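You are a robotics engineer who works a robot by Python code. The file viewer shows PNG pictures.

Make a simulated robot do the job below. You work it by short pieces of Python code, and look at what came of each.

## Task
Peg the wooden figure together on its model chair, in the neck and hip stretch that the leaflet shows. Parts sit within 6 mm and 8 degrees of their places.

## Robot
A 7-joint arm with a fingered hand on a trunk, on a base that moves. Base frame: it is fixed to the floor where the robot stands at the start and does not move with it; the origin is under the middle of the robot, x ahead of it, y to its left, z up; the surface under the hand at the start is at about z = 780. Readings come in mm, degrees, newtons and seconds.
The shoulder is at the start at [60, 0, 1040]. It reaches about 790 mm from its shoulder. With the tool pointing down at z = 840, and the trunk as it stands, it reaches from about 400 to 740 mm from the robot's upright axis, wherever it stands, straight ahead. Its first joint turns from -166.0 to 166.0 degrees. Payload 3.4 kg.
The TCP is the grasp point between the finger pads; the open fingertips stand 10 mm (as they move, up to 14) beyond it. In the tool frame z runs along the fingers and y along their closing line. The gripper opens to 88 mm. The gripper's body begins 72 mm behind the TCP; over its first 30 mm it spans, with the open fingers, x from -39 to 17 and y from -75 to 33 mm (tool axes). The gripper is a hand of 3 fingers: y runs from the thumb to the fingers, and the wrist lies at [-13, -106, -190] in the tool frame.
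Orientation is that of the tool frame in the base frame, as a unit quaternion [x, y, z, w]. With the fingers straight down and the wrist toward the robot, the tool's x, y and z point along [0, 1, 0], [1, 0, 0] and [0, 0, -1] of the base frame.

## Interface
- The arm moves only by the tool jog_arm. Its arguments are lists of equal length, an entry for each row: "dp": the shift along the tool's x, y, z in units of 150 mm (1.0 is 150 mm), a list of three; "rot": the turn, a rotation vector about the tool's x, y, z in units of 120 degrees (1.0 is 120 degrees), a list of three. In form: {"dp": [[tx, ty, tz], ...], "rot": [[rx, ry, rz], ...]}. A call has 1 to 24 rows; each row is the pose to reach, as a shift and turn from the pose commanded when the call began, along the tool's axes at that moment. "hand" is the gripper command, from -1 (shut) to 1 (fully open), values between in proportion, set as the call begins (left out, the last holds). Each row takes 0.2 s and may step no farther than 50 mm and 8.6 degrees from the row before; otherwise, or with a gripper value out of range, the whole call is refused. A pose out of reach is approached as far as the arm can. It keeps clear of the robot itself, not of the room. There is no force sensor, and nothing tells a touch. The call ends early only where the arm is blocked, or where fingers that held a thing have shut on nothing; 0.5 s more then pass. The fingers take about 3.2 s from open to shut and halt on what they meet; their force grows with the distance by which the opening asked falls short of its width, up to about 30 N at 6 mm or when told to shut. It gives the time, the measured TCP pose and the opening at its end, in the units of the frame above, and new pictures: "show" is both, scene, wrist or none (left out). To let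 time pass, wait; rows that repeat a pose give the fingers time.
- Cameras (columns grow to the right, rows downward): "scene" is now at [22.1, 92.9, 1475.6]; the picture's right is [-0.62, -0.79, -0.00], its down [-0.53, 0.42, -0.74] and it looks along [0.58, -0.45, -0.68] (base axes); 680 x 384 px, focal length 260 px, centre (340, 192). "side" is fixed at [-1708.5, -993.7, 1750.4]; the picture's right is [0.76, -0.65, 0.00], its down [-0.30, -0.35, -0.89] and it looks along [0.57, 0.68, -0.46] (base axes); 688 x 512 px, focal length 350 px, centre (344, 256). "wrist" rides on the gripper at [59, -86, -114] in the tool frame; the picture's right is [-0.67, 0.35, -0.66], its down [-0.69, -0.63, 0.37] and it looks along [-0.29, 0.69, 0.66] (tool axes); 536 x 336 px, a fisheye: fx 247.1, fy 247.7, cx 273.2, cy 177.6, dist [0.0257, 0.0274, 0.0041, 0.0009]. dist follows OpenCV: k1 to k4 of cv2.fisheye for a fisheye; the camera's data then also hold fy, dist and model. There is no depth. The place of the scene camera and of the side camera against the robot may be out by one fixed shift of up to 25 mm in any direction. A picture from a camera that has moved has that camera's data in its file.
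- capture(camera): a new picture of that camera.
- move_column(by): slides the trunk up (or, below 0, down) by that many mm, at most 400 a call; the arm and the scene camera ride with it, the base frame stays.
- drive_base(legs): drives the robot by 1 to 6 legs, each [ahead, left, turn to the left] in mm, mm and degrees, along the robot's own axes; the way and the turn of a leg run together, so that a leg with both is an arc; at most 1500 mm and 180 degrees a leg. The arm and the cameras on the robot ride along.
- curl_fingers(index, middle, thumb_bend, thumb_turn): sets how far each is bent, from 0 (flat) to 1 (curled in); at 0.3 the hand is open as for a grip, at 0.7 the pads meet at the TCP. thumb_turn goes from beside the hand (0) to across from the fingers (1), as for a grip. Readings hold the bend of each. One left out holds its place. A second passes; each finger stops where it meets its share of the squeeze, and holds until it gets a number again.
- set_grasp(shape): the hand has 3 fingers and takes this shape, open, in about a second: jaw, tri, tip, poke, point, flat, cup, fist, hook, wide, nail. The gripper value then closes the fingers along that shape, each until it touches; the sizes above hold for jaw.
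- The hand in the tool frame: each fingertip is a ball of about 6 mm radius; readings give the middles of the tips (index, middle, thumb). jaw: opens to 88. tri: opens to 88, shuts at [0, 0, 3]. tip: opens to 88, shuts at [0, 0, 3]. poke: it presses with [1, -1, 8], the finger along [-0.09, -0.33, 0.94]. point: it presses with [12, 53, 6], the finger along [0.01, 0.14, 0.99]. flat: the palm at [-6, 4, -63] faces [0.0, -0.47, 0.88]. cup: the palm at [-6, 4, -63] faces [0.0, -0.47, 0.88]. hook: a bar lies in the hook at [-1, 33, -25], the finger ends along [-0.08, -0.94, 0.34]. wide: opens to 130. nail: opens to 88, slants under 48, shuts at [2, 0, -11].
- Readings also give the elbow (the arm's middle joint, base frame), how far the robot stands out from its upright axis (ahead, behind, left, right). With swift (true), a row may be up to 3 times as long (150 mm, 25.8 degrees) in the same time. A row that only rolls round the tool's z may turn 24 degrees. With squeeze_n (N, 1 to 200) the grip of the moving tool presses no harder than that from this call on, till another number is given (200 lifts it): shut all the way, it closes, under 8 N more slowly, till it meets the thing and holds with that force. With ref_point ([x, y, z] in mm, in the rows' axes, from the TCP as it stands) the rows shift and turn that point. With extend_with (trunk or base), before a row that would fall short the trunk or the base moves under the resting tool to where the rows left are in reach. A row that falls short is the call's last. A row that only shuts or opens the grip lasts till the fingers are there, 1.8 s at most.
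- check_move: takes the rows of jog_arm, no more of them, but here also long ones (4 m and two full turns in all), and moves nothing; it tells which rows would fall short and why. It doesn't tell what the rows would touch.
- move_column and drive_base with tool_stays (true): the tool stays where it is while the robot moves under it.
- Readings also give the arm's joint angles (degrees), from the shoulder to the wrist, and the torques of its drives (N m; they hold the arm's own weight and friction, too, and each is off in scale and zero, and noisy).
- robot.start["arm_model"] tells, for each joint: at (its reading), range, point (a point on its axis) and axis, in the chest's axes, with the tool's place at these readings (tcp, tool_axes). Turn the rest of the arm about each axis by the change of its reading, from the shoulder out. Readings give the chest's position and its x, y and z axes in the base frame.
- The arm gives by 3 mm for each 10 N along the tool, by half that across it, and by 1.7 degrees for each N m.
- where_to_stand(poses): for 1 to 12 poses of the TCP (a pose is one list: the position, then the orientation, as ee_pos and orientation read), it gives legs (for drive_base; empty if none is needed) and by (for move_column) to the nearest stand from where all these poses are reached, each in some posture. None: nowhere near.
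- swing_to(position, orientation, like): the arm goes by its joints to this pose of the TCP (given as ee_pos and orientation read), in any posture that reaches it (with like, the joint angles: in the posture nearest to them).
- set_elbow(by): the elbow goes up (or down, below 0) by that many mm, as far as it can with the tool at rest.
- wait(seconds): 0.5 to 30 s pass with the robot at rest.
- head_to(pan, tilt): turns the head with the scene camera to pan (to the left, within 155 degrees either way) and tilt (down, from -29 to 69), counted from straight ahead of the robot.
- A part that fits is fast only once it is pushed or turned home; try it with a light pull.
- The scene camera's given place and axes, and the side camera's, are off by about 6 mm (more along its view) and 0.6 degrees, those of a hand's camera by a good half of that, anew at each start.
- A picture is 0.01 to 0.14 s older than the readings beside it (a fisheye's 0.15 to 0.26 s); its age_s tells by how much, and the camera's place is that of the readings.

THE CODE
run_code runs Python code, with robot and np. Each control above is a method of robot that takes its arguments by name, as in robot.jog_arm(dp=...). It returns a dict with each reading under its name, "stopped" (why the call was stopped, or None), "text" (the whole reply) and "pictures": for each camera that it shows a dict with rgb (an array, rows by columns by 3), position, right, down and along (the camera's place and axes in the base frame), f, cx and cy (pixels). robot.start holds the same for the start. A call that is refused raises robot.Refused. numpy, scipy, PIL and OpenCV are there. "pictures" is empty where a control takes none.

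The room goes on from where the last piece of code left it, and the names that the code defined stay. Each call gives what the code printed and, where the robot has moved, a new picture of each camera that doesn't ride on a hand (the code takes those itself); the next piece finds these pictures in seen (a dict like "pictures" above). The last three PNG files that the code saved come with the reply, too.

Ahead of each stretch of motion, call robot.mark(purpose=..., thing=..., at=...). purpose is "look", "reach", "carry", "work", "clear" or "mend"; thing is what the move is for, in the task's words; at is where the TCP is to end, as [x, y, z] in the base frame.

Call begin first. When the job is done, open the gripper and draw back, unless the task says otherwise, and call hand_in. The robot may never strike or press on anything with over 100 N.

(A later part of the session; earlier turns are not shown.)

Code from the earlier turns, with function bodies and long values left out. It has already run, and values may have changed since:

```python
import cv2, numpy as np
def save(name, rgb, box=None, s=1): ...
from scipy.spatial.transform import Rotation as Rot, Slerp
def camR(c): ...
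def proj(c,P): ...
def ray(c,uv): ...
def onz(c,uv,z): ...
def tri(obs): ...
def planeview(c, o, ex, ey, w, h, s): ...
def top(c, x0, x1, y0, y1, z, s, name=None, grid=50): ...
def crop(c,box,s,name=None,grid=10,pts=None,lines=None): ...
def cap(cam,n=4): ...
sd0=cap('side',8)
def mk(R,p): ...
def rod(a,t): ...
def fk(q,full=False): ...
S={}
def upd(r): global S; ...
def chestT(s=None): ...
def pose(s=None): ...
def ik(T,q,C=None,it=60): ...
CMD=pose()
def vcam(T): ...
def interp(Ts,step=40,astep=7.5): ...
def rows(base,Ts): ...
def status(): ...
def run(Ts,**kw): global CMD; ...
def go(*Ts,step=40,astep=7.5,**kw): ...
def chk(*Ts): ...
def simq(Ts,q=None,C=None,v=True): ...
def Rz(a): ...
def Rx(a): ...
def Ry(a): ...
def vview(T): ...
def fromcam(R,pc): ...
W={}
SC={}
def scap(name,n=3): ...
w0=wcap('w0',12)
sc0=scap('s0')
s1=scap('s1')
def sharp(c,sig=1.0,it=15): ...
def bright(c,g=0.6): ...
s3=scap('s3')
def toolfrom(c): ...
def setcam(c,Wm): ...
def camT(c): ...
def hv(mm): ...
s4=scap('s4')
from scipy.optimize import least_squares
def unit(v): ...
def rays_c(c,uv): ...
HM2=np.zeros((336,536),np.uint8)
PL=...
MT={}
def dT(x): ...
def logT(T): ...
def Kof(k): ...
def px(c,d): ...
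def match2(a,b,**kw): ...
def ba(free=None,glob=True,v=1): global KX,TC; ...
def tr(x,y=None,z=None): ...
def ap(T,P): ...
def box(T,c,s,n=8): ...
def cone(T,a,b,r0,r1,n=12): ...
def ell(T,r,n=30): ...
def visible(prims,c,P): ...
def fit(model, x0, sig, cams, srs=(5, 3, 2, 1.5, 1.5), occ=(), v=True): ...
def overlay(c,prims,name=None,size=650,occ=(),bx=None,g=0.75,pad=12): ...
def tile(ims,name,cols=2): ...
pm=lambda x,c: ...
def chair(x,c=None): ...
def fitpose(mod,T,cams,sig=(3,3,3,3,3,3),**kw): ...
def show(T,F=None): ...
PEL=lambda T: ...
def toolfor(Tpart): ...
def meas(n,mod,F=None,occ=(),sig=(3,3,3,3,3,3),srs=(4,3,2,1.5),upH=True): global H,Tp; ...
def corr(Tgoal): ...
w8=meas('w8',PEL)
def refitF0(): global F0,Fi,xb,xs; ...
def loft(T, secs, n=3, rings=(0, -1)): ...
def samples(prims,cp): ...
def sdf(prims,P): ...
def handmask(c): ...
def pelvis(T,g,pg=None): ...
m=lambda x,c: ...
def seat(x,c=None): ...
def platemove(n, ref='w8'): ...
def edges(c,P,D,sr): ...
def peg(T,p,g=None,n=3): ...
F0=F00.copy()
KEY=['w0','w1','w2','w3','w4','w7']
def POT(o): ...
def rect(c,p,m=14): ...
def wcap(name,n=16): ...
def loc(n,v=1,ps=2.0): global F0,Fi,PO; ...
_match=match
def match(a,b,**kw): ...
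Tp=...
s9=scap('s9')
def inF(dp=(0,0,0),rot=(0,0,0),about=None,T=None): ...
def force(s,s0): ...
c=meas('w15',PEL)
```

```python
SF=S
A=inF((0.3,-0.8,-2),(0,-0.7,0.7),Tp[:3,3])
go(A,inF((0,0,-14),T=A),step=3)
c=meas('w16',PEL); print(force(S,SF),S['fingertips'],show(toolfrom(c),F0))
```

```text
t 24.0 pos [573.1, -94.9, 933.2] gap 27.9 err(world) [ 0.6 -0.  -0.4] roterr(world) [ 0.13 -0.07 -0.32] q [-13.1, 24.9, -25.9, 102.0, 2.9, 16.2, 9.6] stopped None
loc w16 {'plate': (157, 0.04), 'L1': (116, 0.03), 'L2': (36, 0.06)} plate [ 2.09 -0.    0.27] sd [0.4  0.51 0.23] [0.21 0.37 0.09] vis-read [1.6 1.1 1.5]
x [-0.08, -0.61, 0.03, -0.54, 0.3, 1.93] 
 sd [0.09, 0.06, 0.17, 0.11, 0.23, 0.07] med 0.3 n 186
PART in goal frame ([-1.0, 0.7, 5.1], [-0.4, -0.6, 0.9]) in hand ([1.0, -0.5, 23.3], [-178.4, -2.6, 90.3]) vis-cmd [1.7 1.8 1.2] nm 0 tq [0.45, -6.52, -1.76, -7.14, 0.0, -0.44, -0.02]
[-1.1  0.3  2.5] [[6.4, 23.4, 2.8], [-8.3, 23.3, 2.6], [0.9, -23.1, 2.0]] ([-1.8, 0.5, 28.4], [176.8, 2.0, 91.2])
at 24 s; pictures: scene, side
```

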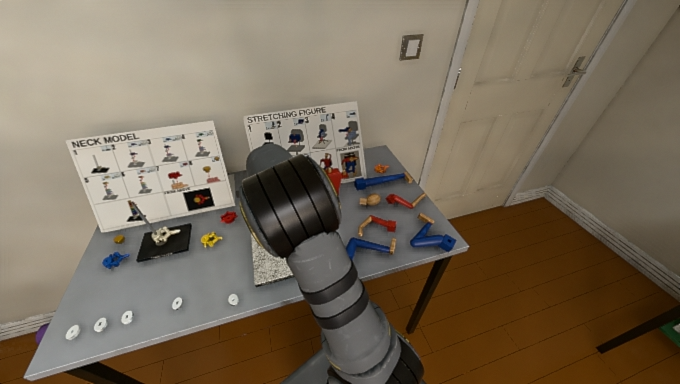

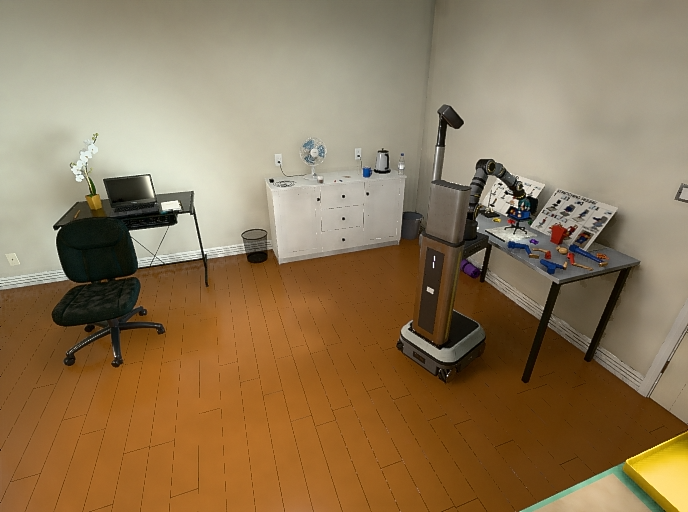

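```python
A=inF((0,0,-18))
go(A,A,step=3)
c=meas('w17',PEL); print(force(S,SF),S['fingertips'],show(toolfrom(c),F0))
overlay(c,PEL(Tp),'a.png',800)
```

```text
t 25.6 pos [573.3, -94.1, 926.5] gap 28.3 err(world) [ 0.8  0.8 10.9] roterr(world) [-0.   -0.86 -0.3 ] q [-12.3, 25.9, -25.2, 102.5, 3.4, 13.8, 9.4] stopped None
loc w17 {'plate': (140, 0.04), 'L1': (76, 0.03), 'L2': (36, 0.06)} plate [2.09 0.09 0.27] sd [0.44 0.55 0.25] [0.23 0.4  0.1 ] vis-read [ 1.7 -0.3  1.7]
x [-0.93, 0.47, 3.29, 0.77, 1.89, -0.33] 
 sd [0.09, 0.06, 0.17, 0.12, 0.24, 0.07] med 0.42 n 183
PART in goal frame ([-1.3, 0.6, 1.8], [0.6, 0.5, 0.6]) in hand ([1.3, -1.3, 20.0], [-177.7, -4.5, 90.5]) vis-cmd [ 2.1  1.3 12.6] nm 0 tq [2.05, 0.95, -0.33, 3.18, -0.09, 1.03, -0.14]
[ 1.3  2.6 19.7] [[6.4, 23.4, 2.8], [-8.3, 23.3, 2.6], [0.8, -23.4, 2.2]] ([-1.4, -0.1, 21.9], [176.0, 1.8, 91.2])
at 26 s; pictures: scene, side, a.png
```

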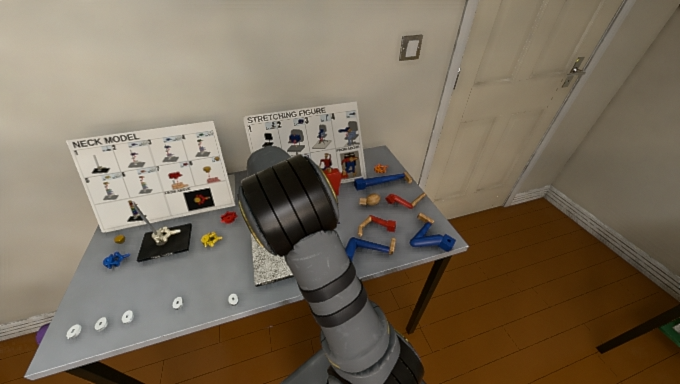

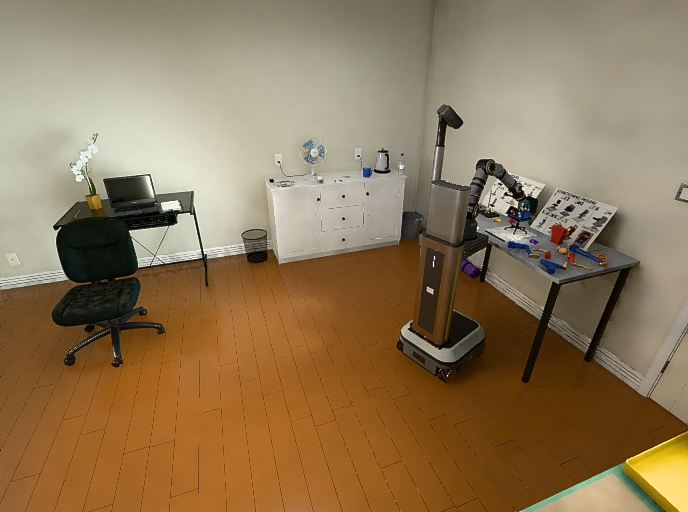

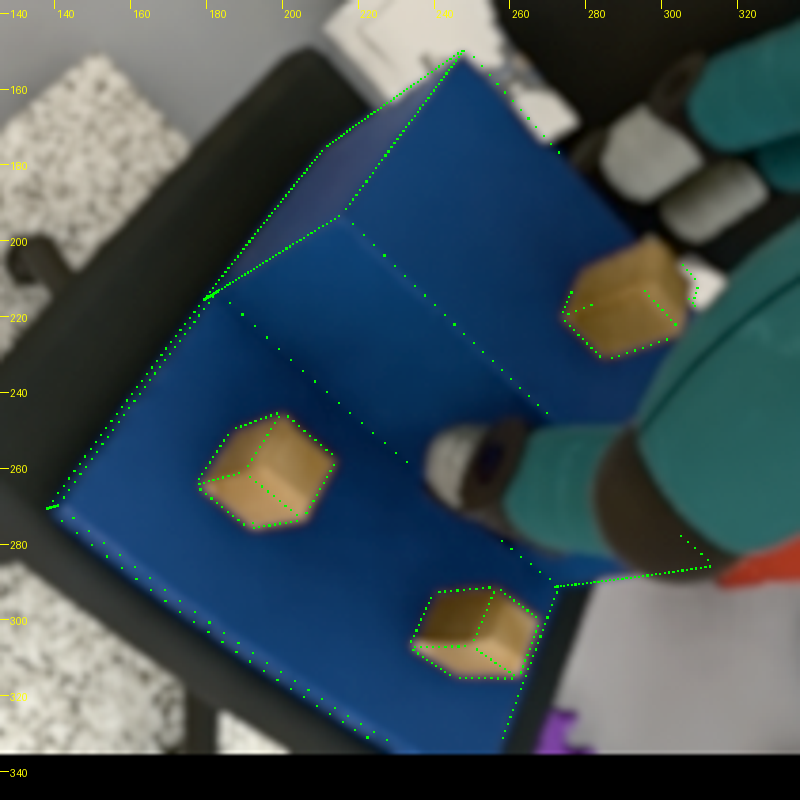

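```python
go(inF((0,0,19)),step=4)
c=meas('w18',PEL); print(force(S,SF),S['fingertips'],show(toolfrom(c),F0))
```

```text
t 26.9 pos [572.4, -94.5, 932.2] gap 28.0 err(world) [-0.1  0.4 -2.4] roterr(world) [ 0.07  0.03 -0.32] q [-13.0, 24.9, -25.9, 102.2, 2.8, 15.9, 9.7] stopped None
loc w18 {'plate': (151, 0.05), 'L1': (79, 0.02), 'L2': (25, 0.07)} plate [2.04 0.05 0.26] sd [0.43 0.56 0.25] [0.24 0.41 0.1 ] vis-read [ 2.2 -0.  -2.7]
x [0.63, 0.17, 0.77, 0.08, -0.89, -0.27] 
 sd [0.09, 0.06, 0.16, 0.11, 0.23, 0.06] med 0.38 n 182
PART in goal frame ([-1.2, 0.6, 3.9], [0.4, 0.4, 0.3]) in hand ([1.5, -0.6, 19.2], [-177.6, -3.6, 90.9]) vis-cmd [ 1.8  1.1 -5. ] nm 0 tq [0.22, -8.81, -1.92, -9.77, -0.06, -0.56, -0.02]
[ 0.2  0.  -3.2] [[6.4, 23.4, 2.8], [-8.3, 23.3, 2.6], [0.5, -22.4, 2.5]] ([-1.6, -0.2, 23.2], [176.8, 2.0, 91.1])
at 27 s; pictures: scene, side
```

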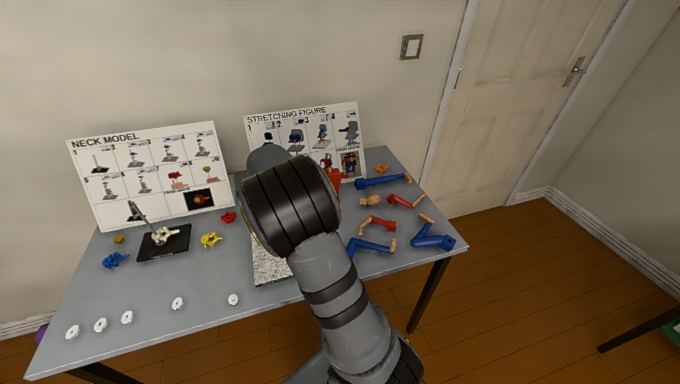

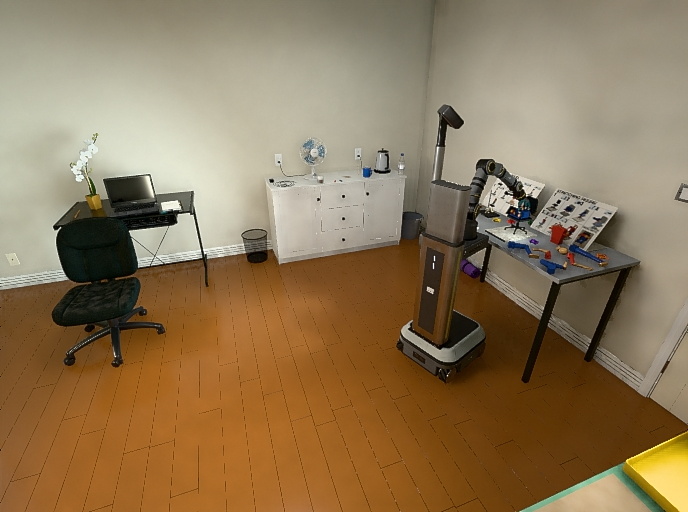

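```python
A=inF((0,0,-14))
go(A,inF((0,0,6),T=A),step=3.5)
robot.mark(purpose='clear',thing='hips of the wooden figure',at=inF((-25,0,70))[:3,3].tolist())
run([CMD],hand=hv(43))
print(S['fingertips'])
A=inF((0.5,0,12),(0,-5,0)); B=inF((0,0,28),(0,-8,0)); C_=inF((-6,0,48),(0,-8,0)); D_=inF((-30,0,70),(0,-5,0))
go(A,B,C_,D_,step=15)
c=wcap('w19'); loc('w19')
Tpel=fitpose(PEL,F0,[c]); print(show(Tpel,F0))
crop(c,(0,0,536,336),2.5,'a.png',grid=20)
```

```text
t 28.4 pos [574.1, -94.7, 928.2] gap 28.0 err(world) [1.6 0.2 1.6] roterr(world) [ 0.11 -0.23 -0.32] q [-12.7, 25.5, -25.5, 102.5, 3.1, 14.8, 9.6] stopped None
t 30.1 pos [571.1, -94.4, 926.1] gap 45.9 err(world) [-1.4  0.5 -0.5] roterr(world) [-0.1   0.06 -0.07] q [-12.9, 25.5, -25.6, 103.0, 2.9, 14.6, 9.6] stopped None
[[5.4, 28.2, 4.5], [-10.6, 30.4, 3.0], [0.0, -29.5, 2.3]]
t 32.3 pos [546.3, -83.6, 995.7] gap 44.0 err(world) [ 1.8  0.5 -0.9] roterr(world) [-0.08  0.09 -0.11] q [-33.1, 12.6, -44.0, 110.0, -7.4, 17.1, 18.3] stopped None
loc w19 {'plate': (226, 0.04), 'L1': (128, 0.03), 'L2': (114, 0.04)} plate [ 4.19 -0.14  0.15] sd [0.54 0.56 0.34] [0.25 0.38 0.1 ] vis-read [ 2.5 -0.3 -0.6]
x [-1.8, 0.97, 1.91, 0.68, 1.17, 0.26] 
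 sd [0.12, 0.08, 0.17, 0.13, 0.24, 0.08] med 0.24 n 220
([-1.8, 1.0, 1.9], [0.7, 1.2, 0.3])
at 32 s; pictures: scene, side, a.png
```

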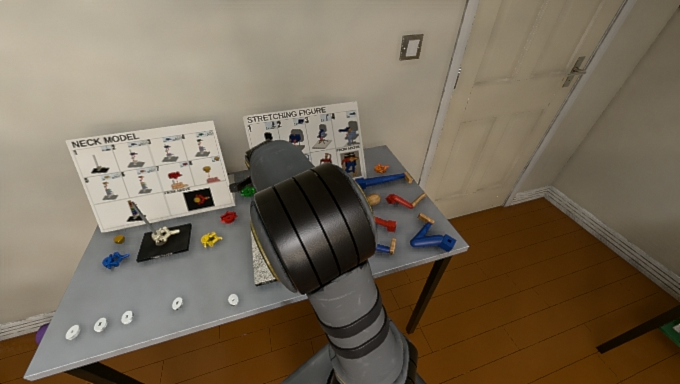

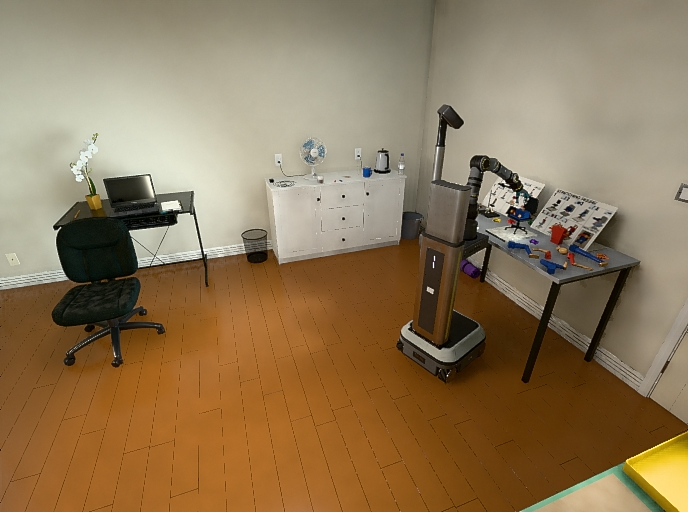

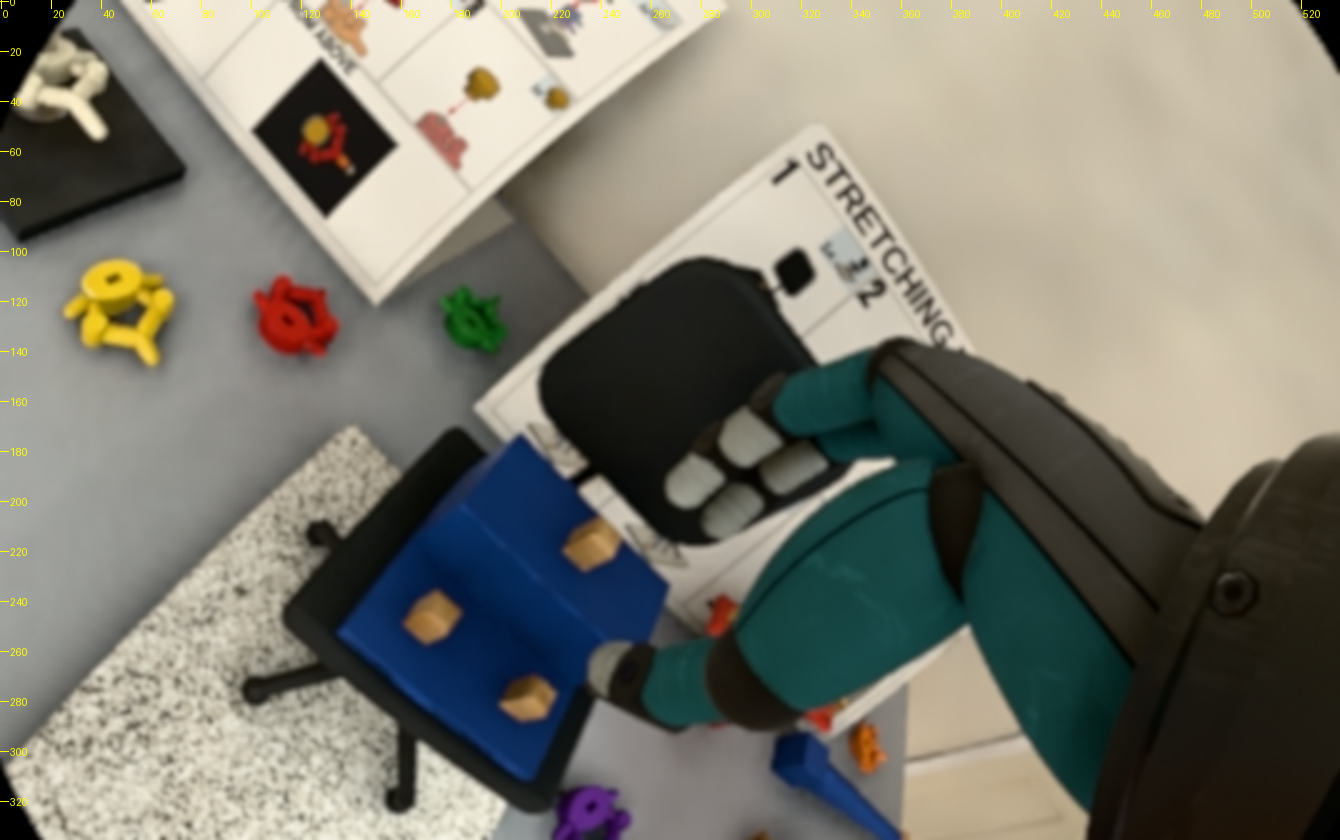

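```python
def _rect(c,p,m=14):
    i,j=np.meshgrid(np.arange(-m,p['w']+m),np.arange(-m,p['h']+m))
    P=p['o']+i[...,None]*p['ex']+j[...,None]*p['ey']; uv=proj(c,P).astype(np.float32)
    im=cv2.remap(c['rgb'].astype(np.float32),uv[...,0],uv[...,1],cv2.INTER_CUBIC)
    hm=(HM2 if 'mask' not in c else (HM2|c['mask'])) if c.get('model')=='fisheye' else np.zeros(c['rgb'].shape[:2],np.uint8)
    ok=cv2.remap(1-hm,uv[...,0],uv[...,1],cv2.INTER_NEAREST)>0
    g=im.mean(2)
    if p is PL['plate']:
        b=cv2.GaussianBlur(im,(0,0),1.8); ok&=(b.mean(2)>75)&((b.max(2)-b.min(2))/(b.max(2)+1)<0.27)
    du=np.gradient(uv,axis=1); dv=np.gradient(uv,axis=0)
    return g,ok,np.sqrt(np.abs(du[...,0]*dv[...,1]-du[...,1]*dv[...,0]))
sc=dict(sc0); raw=camT(sc0); setcam(sc,tr(-18,12,0)@raw); W['_']=sc
for sr in (13,13,4):
    Ps=[];Ds=[]
    for k in KEY[:4]:
        _match(k,'_',sr=sr,th=0.7)
        for pn,p in PL.items():
            if (k,'_',pn) in MT:
                da,db=MT.pop((k,'_',pn)); A=camT(W[k]); nn=np.cross(p['ex'],p['ey']); d=da@A[:3,:3].T; Ps.append(A[:3,3]+d*(((p['o']-A[:3,3])@nn)/(d@nn))[:,None]); Ds.append(db)
    Ps=np.vstack(Ps);Ds=np.vstack(Ds); B0=camT(sc)
    def f(x):
        B=B0@dT(x); X=(Ps-B[:3,3])@B[:3,:3]; return np.r_[((X/np.linalg.norm(X,axis=1)[:,None]-Ds)*260).ravel(),logT(np.linalg.inv(raw)@B)/np.array([20,20,20,.6,.6,.6])*.3]
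    r=least_squares(f,np.zeros(6),loss='soft_l1',f_scale=.2); setcam(sc,B0@dT(r.x)); print(len(Ps),np.median(np.abs(r.fun)),sc['position']-raw[:3,3],logT(np.linalg.inv(raw)@camT(sc)))
W.pop('_')
SCT=camT(sc)
for c in (s1,s3,s4,s9): setcam(c,SCT)
ZT=784.5
top(s4,170,650,-680,-100,ZT+15,2,'a.png',grid=50); top(w0,170,650,-680,-100,ZT+15,2,'b.png',grid=50)
```

```text
Traceback (most recent call last):
  File "code37", line 17, in <module>
    _match(k,'_',sr=sr,th=0.7)
    ~~~~~~^^^^^^^^^^^^^^^^^^^^
  File "code12", line 38, in match
    ga,oa,ra=rect(A,p); gb,ob,rb=rect(B,p); hs=p['hs']; out=[]
                                 ~~~~^^^^^
  File "code25", line 22, in rect
    d=dict(c); setcam(d,np.linalg.inv(POT(c['po']))@camT(c)); c=d
                                          ~^^^^^^
KeyError: 'po'
at 32 s; pictures: none, as the robot has not moved
```

```python
sc['po']=np.zeros(3)
for sr in (13,13,4):
    Ps=[];Ds=[]
    for k in KEY[:4]:
        _match(k,'_',sr=sr,th=0.7)
        for pn,p in PL.items():
            if (k,'_',pn) in MT:
                da,db=MT.pop((k,'_',pn)); A=camT(W[k]); nn=np.cross(p['ex'],p['ey']); d=da@A[:3,:3].T; Ps.append(A[:3,3]+d*(((p['o']-A[:3,3])@nn)/(d@nn))[:,None]); Ds.append(db)
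    Ps=np.vstack(Ps);Ds=np.vstack(Ds); B0=camT(sc)
    def f(x):
        B=B0@dT(x); X=(Ps-B[:3,3])@B[:3,:3]; return np.r_[((X/np.linalg.norm(X,axis=1)[:,None]-Ds)*260).ravel(),logT(np.linalg.inv(raw)@B)/np.array([20,20,20,.6,.6,.6])*.3]
    r=least_squares(f,np.zeros(6),loss='soft_l1',f_scale=.2); setcam(sc,B0@dT(r.x)); print(len(Ps),np.median(np.abs(r.fun)),sc['position']-raw[:3,3],logT(np.linalg.inv(raw)@camT(sc)))
W.pop('_')
SCT=camT(sc); SCD=np.linalg.inv(raw)@SCT
for c in (s1,s3,s4,s9): setcam(c,SCT)
ZT=784.5
top(s4,170,650,-680,-100,ZT+15,2,'a.png',grid=50); top(w0,170,650,-680,-100,ZT+15,2,'b.png',grid=50)
```

```text
397 0.091794485200003 [-9.301 -0.646 -9.969] [ 6.259 12.013  1.674  0.062 -0.141 -0.021]
420 0.08181716096365016 [ -9.291   0.963 -11.418] [ 4.988 13.748  1.931  0.163 -0.071  0.007]
401 0.07509665205857052 [ -8.564  -0.016 -10.172] [ 5.308 12.034  1.951  0.064 -0.09  -0.008]
at 32 s; pictures: a.png, b.png
```

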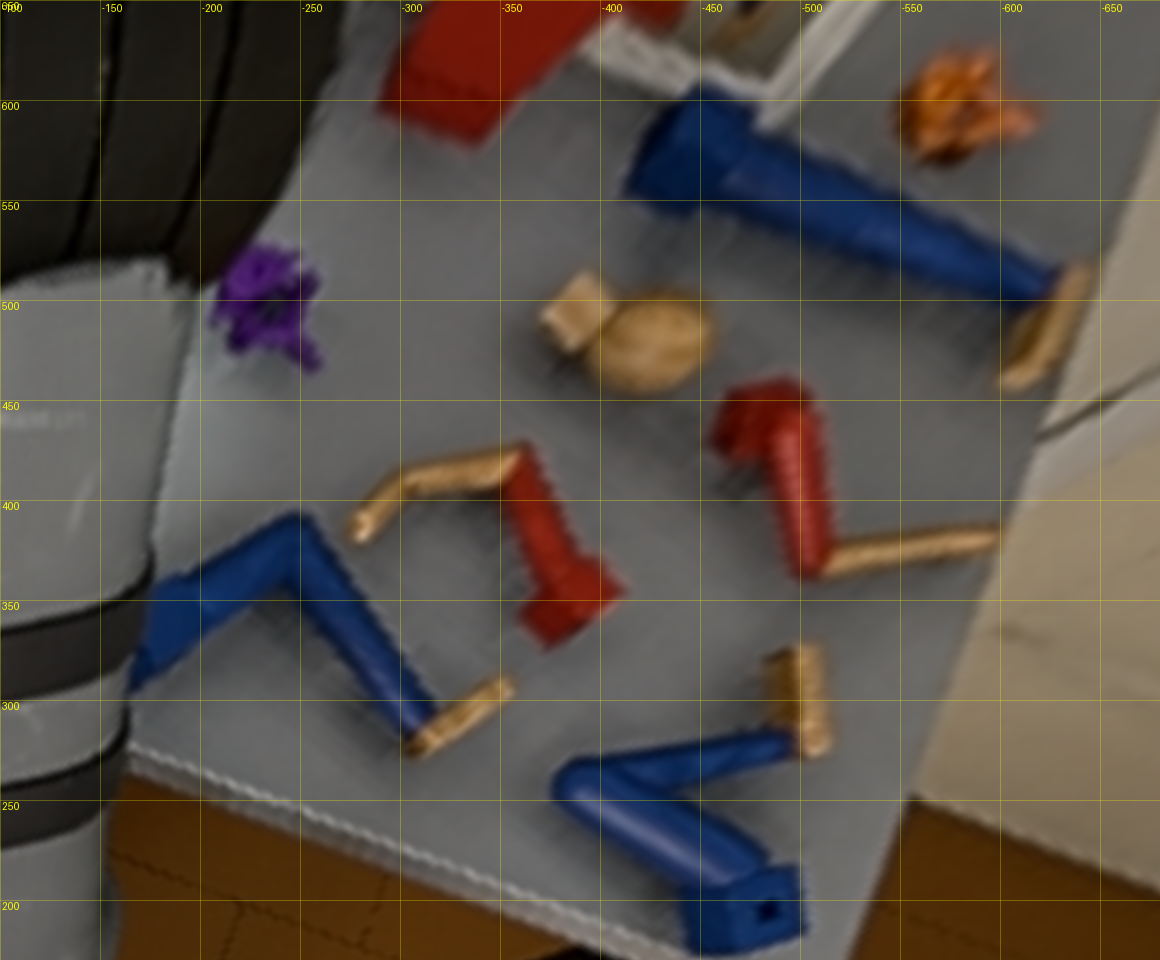

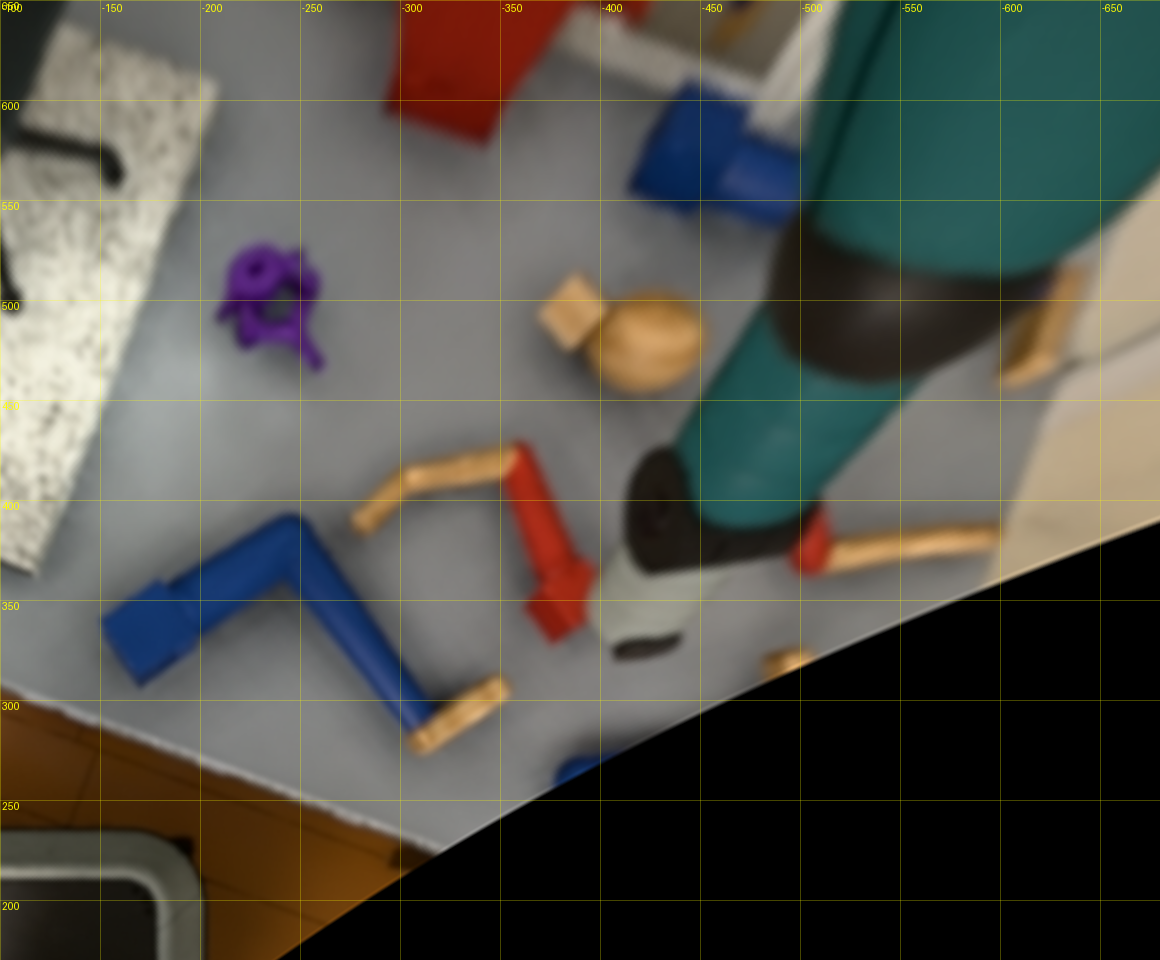

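```python
def frame(x=None,y=None,z=None):
    if y is None: x=unit(x); z=unit(z-x*(x@np.array(z))); y=np.cross(z,x)
    elif x is None: y=unit(y); z=unit(z-y*(y@np.array(z))); x=np.cross(y,z)
    else: x=unit(x); y=unit(y-x*(x@np.array(y))); z=np.cross(x,y)
    return np.array([x,y,z]).T
def legA(T,g):
    bx,by,bz,hz,r0,kx,kz,r1,r2,ax,az,r3,fx,fl,fw,fh=g
    return [box(T,[0,0,bz/2],[bx,by,bz],10),cone(T,[-bx/2,0,hz],[kx,0,kz],r0,r1),cone(T,[kx,0,kz],[ax,0,az],r2,r3,16),box(T,[fx,0,az-fh/2],[fl,fw,fh],6)]
GA=[36,34,36,18,15,-90,16,12,12,-94,-101,8,-110,55,22,11]
TA=mk(frame(x=[-.53,.85,0],z=[.85,.53,0]),[318,-184,ZT+17])
x=fit(lambda x,c:legA(TA@dT(x),x[6:]),np.r_[np.zeros(6),GA],[5,1,5,2,4,2]+[2]*16,[w0,s4],srs=(4,3,2,1.5,1.5))
TA=TA@dT(x); GA=x[6:]; print(show(TA))
def legB(T,g):
    bx,by,bz=g[:3]; h=g[3:6]; k=g[6:9]; a=g[9:12]; r0,r1,r2,r3=g[12:16]; f=g[16:19]; fs=g[19:22]
    return [box(T,[0,0,bz/2],[bx,by,bz],10),box(T,[0,0,0.05],[g[22],g[22],0.1],3),cone(T,h,k,r0,r1),cone(T,k,a,r2,r3,16),box(T,f,fs,6)]
for nm,uv,z in [('sock',(449,240.3),ZT+37),('c1',(445.5,234),ZT+40),('c2',(455.5,239.5),ZT+35),('c3',(452,246.5),ZT+35),('c4',(442.5,241.5),ZT+40),('knee',(413.5,242.5),ZT+12),('ankle',(429,222),ZT+12),('toe',(419,214),ZT+15),('heel',(433,221.5),ZT+15)]: print(nm,onz(s4,uv,z))
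tile([overlay(w0,legA(TA,GA)),overlay(s4,legA(TA,GA)),crop(bright(sharp(s4,.6,8),.6),(405,205,460,260),11.8),crop(bright(sd0,.6),(535,245,572,282),17.5)],'a.png')
```

```text
x [1.55, -0.16, -0.03, -3.28, 0.25, 0.38, 34.34, 36.01, 33.21, 18.14, 15.44, -84.51, 19.07, 13.28, 12.35, -95.65, -105.5, 8.27, -111.87, 50.49, 16.83, 0.3] 
 sd [0.2, 0.6, 0.2, 0.42, 0.24, 0.44, 0.35, 1.41, 0.28, 0.33, 0.28, 0.39, 0.5, 0.31, 0.26, 0.64, 0.53, 0.27, 0.67, 0.48, 0.77, 0.23] med 0.19 n 369
([317.2, -182.7, 801.3], [86.7, -0.4, 122.2])
sock [ 189.429 -465.089  821.5  ]
c1 [ 209.583 -474.565  824.5  ]
c2 [ 179.498 -485.023  819.5  ]
c3 [ 170.878 -454.312  819.5  ]
c4 [ 198.051 -443.279  824.5  ]
knee [ 259.904 -392.027  796.5  ]
ankle [ 283.155 -498.934  796.5  ]
toe [ 326.261 -498.699  799.5  ]
heel [ 275.031 -508.651  799.5  ]
at 32 s; pictures: a.png
```

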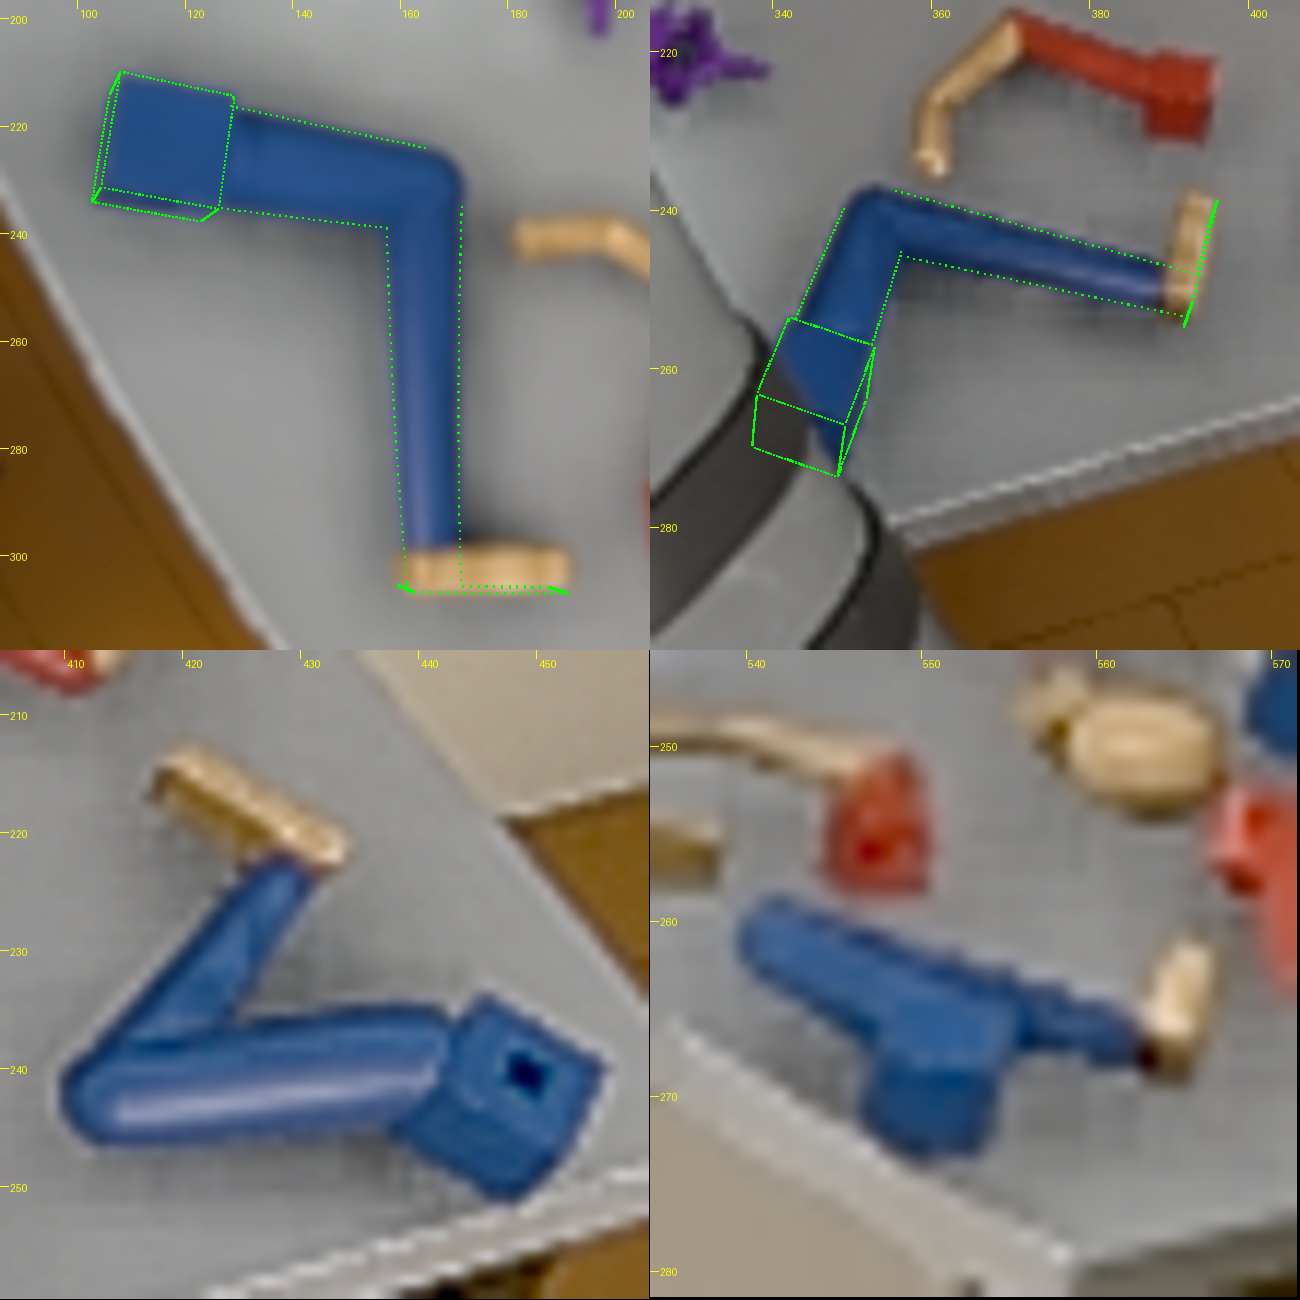

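```python
GA[10]=-98; GA[15]=9; GA[14]=20
def axr(a,deg): return Rot.from_rotvec(unit(a)*np.radians(deg)).as_matrix()
def gripA(phi,x=-51): return mk(Rz(phi)@frame(y=[0,0,-1.],z=[0,-1.,0]),[x,0,18.5])@tr(0,0,0)
def path_rot(A,B,yaw,n,pos=None):
    # world yaw of the given size, the rest spread evenly
    rv=Rot.from_matrix(A[:3,:3].T@Rz(-yaw)@B[:3,:3]).as_rotvec(); out=[]
    for k in range(1,n+1):
        s=k/n; p=A[:3,3]+(B[:3,3]-A[:3,3])*s if pos is None else pos(s)
        out.append(mk(Rz(yaw*s)@A[:3,:3]@Rot.from_rotvec(rv*s).as_matrix(),p))
    return out
def bez(*P):
    P=np.array(P,float)
    def f(s):
        Q=P
        while len(Q)>1: Q=Q[:-1]*(1-s)+Q[1:]*s
        return Q[0]
    return f
FA=F0@tr(-40,-21,5)
for phi in (0,15,30):
    G=gripA(phi); Tg=TA@G; Tpre=tr(0,0,70)@Tg; Tpl=FA@tr(-15,0,30)@G
    print(phi,Tg[:3,3],ap(Tg,[-13,-106,-190]),ap(Tpl,[-13,-106,-190]))
    for y1,y2 in [(-127,217),(233,-143)]:
        q=simq(path_rot(CMD,Tpre,y1,24)); q=simq(interp([Tpre,Tg,Tpre]),q); q=simq(path_rot(Tpre,Tpl,y2,24,bez(Tpre[:3,3],[380,-180,1000],[440,-80,1000],Tpl[:3,3])),q)
```

```text
0 [ 359.968 -216.018  802.06 ] [ 434.063 -155.496  997.896] [ 552.329   95.303 1065.843]
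q [-28.  51. -66. 104.  16.  67. 106.] worst 0.0001
q [-28.  51. -66. 104.  16.  67. 106.] worst 0.0
q [-30.  52. -31.  72. -23.  87. -58.] worst 0.0001
q [  79.   77.   86.  114.  -81.  115. -172.] worst 0.2053
q [  79.   77.   86.  114.  -81.  115. -172.] worst 0.3349
q [ 20.  61.  54.  72. -78. 115. -35.] worst 0.1514
15 [ 359.968 -216.018  802.06 ] [ 460.648 -197.366  994.467] [ 504.928  110.295 1065.843]
q [-16.  55. -60.  92.  17.  82.  95.] worst 0.0001
q [-16.  55. -60.  92.  17.  82.  95.] worst 0.0
q [-33.  41. -26.  88. -35.  75. -58.] worst 0.0
q [  79.   79.   86.  111.  -71.  115. -172.] worst 0.3516
q [  79.   79.   86.  111.  -71.  115. -172.] worst 0.3516
q [ 28.  58.  62.  88. -86. 111. -38.] worst 0.2965
30 [ 359.968 -216.018  802.06 ] [ 486.476 -236.666  978.338] [ 455.261  112.507 1065.843]
q [ -5.  61. -56.  78.  18.  96.  86.] worst 0.0001
q [ -5.  61. -56.  78.  18.  96.  86.] worst 0.0
q [-36.  32. -24. 103. -46.  64. -57.] worst 0.0
q [  79.   82.   87.  109.  -62.  115. -172.] worst 0.492
q [  79.   82.   87.  109.  -62.  115. -172.] worst 0.492
q [ 36.  57.  71. 103. -95. 107. -42.] worst 0.4344
at 32 s; pictures: none, as the robot has not moved
```

```python
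G=gripA(15); Tg=TA@G; Tpre=Tg@tr(0,0,-65)
P=path_rot(CMD,Tpre,-127,20,bez(CMD[:3,3],[400,-170,1000],Tpre[:3,3]))
chk(*P)
robot.mark(purpose='reach',thing='bent leg of the wooden figure',at=Tg[:3,3].tolist())
run(P[:13],hand=hv(58))
wa=wcap('a1'); loc('a1')
run(P[13:])
wb=wcap('a2'); loc('a2')
crop(wa,(0,0,536,336),2.5,'a.png',grid=20);crop(wb,(0,0,536,336),2.5,'b.png',grid=20)
```

```text
every row is in reach
fingertips at the last pose, as now bent (base frame): [[346.0, -249.0, 859.0], [338.0, -239.0, 863.0], [391.0, -216.0, 864.0]]
t 35.5 pos [405.0, -187.4, 944.0] gap 56.2 err(world) [ 1.6 -1.5  1.6] roterr(world) [-0.22  0.38 -0.06] q [-41.7, 41.6, -70.3, 102.9, -0.6, 62.9, 75.8] stopped None
loc a1 {'plate': (60, 0.07)} plate [ 4.19 -0.14  0.15] sd [0.96 1.1  0.91] [0. 0. 0.] vis-read [ 3.5  0.2 -0.4]
t 37.7 pos [367.7, -232.1, 865.3] gap 56.2 err(world) [1.6 0.4 0.7] roterr(world) [ 0.24  0.36 -0.18] q [-12.2, 58.6, -60.0, 87.1, 19.3, 82.8, 93.3] stopped None
loc a2 {} plate [ 4.19 -0.14  0.15] sd [2.15 2.15 2.01] [0. 0. 0.] vis-read [0. 0. 0.]
at 38 s; pictures: scene, side, a.png, b.png
```

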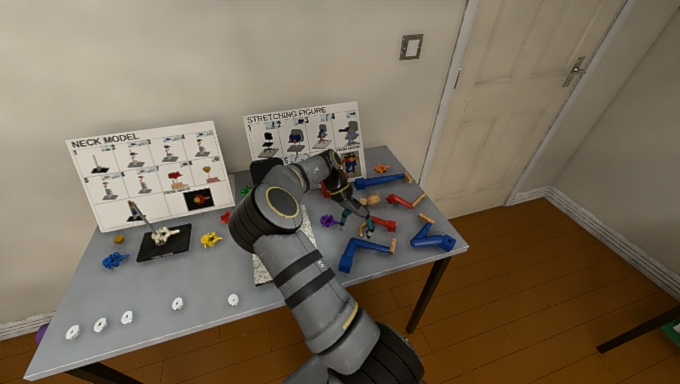

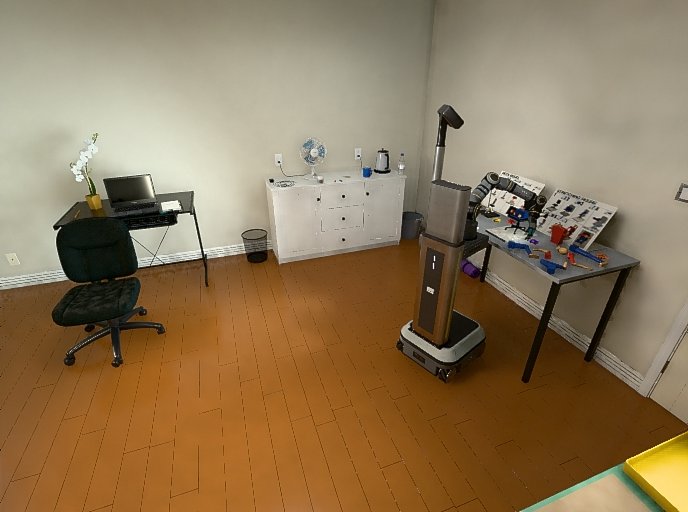

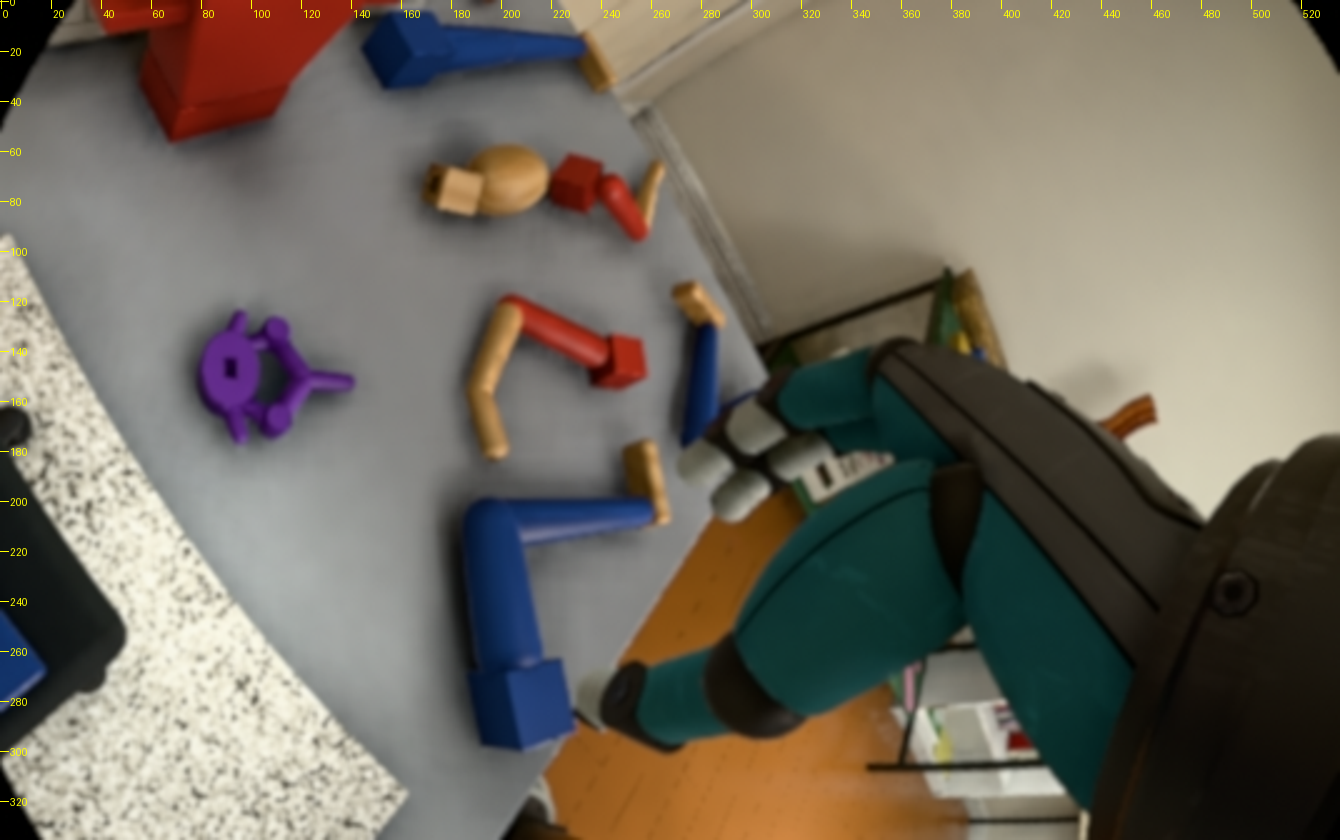

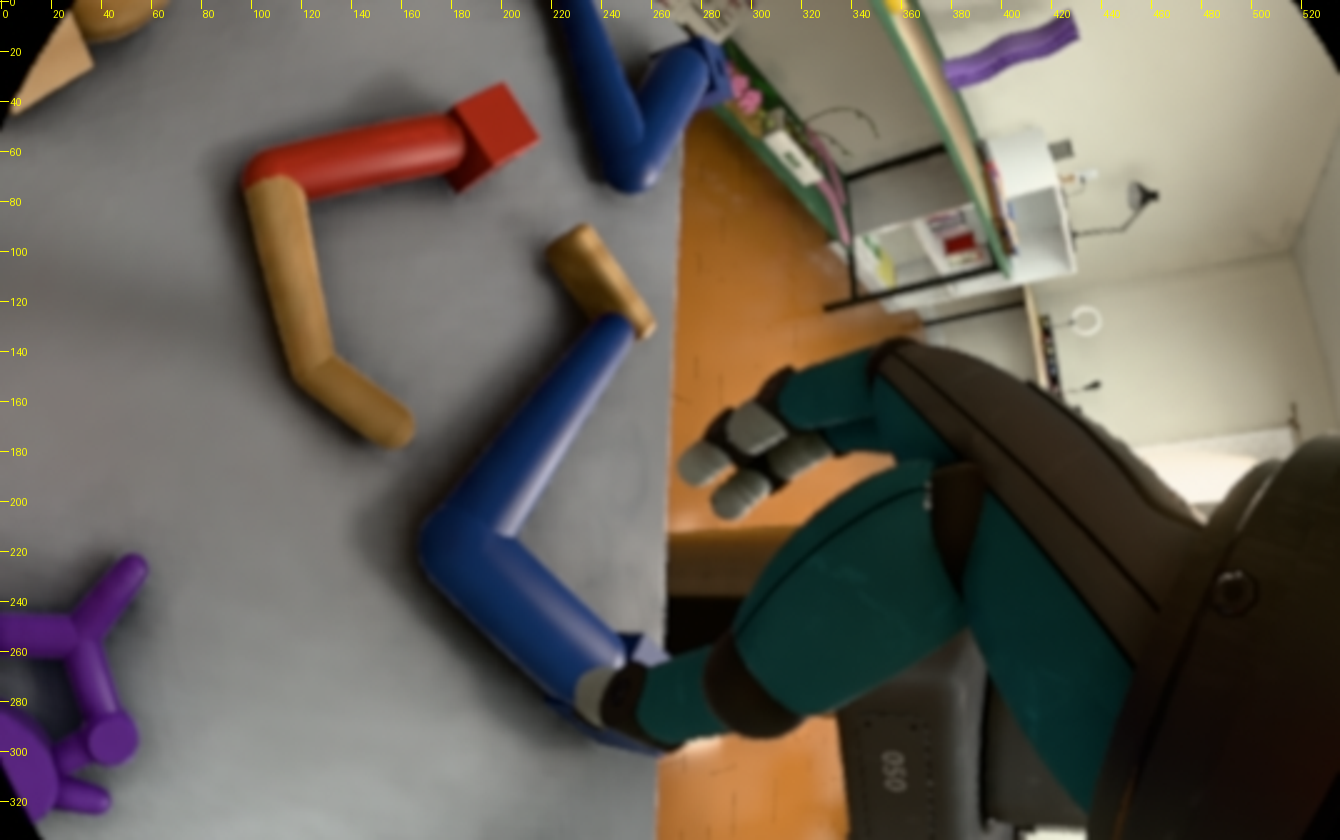

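```python
def scap(name,n=3):
    c=cap('scene',n); c['T']=pose(); c['S']={k:v for k,v in S.items() if k!='pictures'}; c['raw']=camT(c); c['name']=name; SC[name]=c; setcam(c,SCT if FIXSC else camT(c)@SCD); return c
FIXSC=True
sa=scap('a2'); print(sa['raw'][:3,3],S['chest position'])
def legA(T,g):
    bx,by,bz,hz,r0,kx,kz,r1,r2,ax,az,r3,fx,fl,fw,fh=g
    return [box(T,[0,0,bz/2],[bx,by,bz],10),cone(T,[-bx/2,0,hz],[kx,0,kz],r0,r1,16),cone(T,[kx,0,kz],[ax,0,az],r2,r3,24),ell(T@tr(kx,0,kz),[r1]*3,24),box(T,[fx,0,az-fh/2],[fl,fw,fh],4)]
def arm1(T,g):
    bx,by,bz,sy,sz,r0,ey,ez,r1,r2,wy,wz,r3,hy,hz,r4=g
    return [box(T,[0,0,bz/2],[bx,by,bz],8),cone(T,[0,sy,sz],[0,ey,ez],r0,r1,14),ell(T@tr(0,ey,ez),[r1]*3,16),cone(T,[0,ey,ez],[0,wy,wz],r2,r3,12),cone(T,[0,wy,wz],[0,hy,hz],r4,r4,6),ell(T@tr(0,hy,hz),[r4]*3,12)]
for nm,o in [('elbow',[(wa,(204,123)),(wb,(108,71)),(w0,(224,255))]),('wrist',[(wa,(193,155)),(wb,(125,148)),(w0,(200,240))]),('tip',[(wa,(198,179)),(wb,(157,171)),(w0,(184,241))]),('blk',[(wa,(247,144)),(wb,(196,55)),(s4,(391,226))])]: print(nm,tri(o))
T1=mk(frame(x=[0,0,-1.],z=[.8,.6,0]),[338,-393,ZT+13])
G1=[26,26,28,-3,28,10,-17,90,8.5,7,27,117,5.5,56,115,5.5]
tile([overlay(c,legA(TA,GA)+arm1(T1,G1)) for c in [wa,wb,w0,sa]],'a.png')
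```

```text
[  23.1   93.  1475.8] [0.8, -0.9, 1040.0]
elbow (array([ 422.012, -362.157,  791.429]), [array([0.9, 0.5]), array([-2.1, -3.2]), array([-1.2, -0.5])])
wrist (array([ 413.932, -303.567,  795.725]), [array([0.5, 1.1]), array([-1.1, -5.1]), array([-1. , -1.2])])
tip (array([ 391.922, -282.011,  795.04 ]), [array([1. , 0.7]), array([-1.7, -1.1]), array([-0.3, -0.4])])
blk (array([ 347.327, -380.507,  804.402]), [array([1.5, 1.8]), array([-3.3, -0.8]), array([-0.1, -0.3])])
at 38 s; pictures: a.png
```

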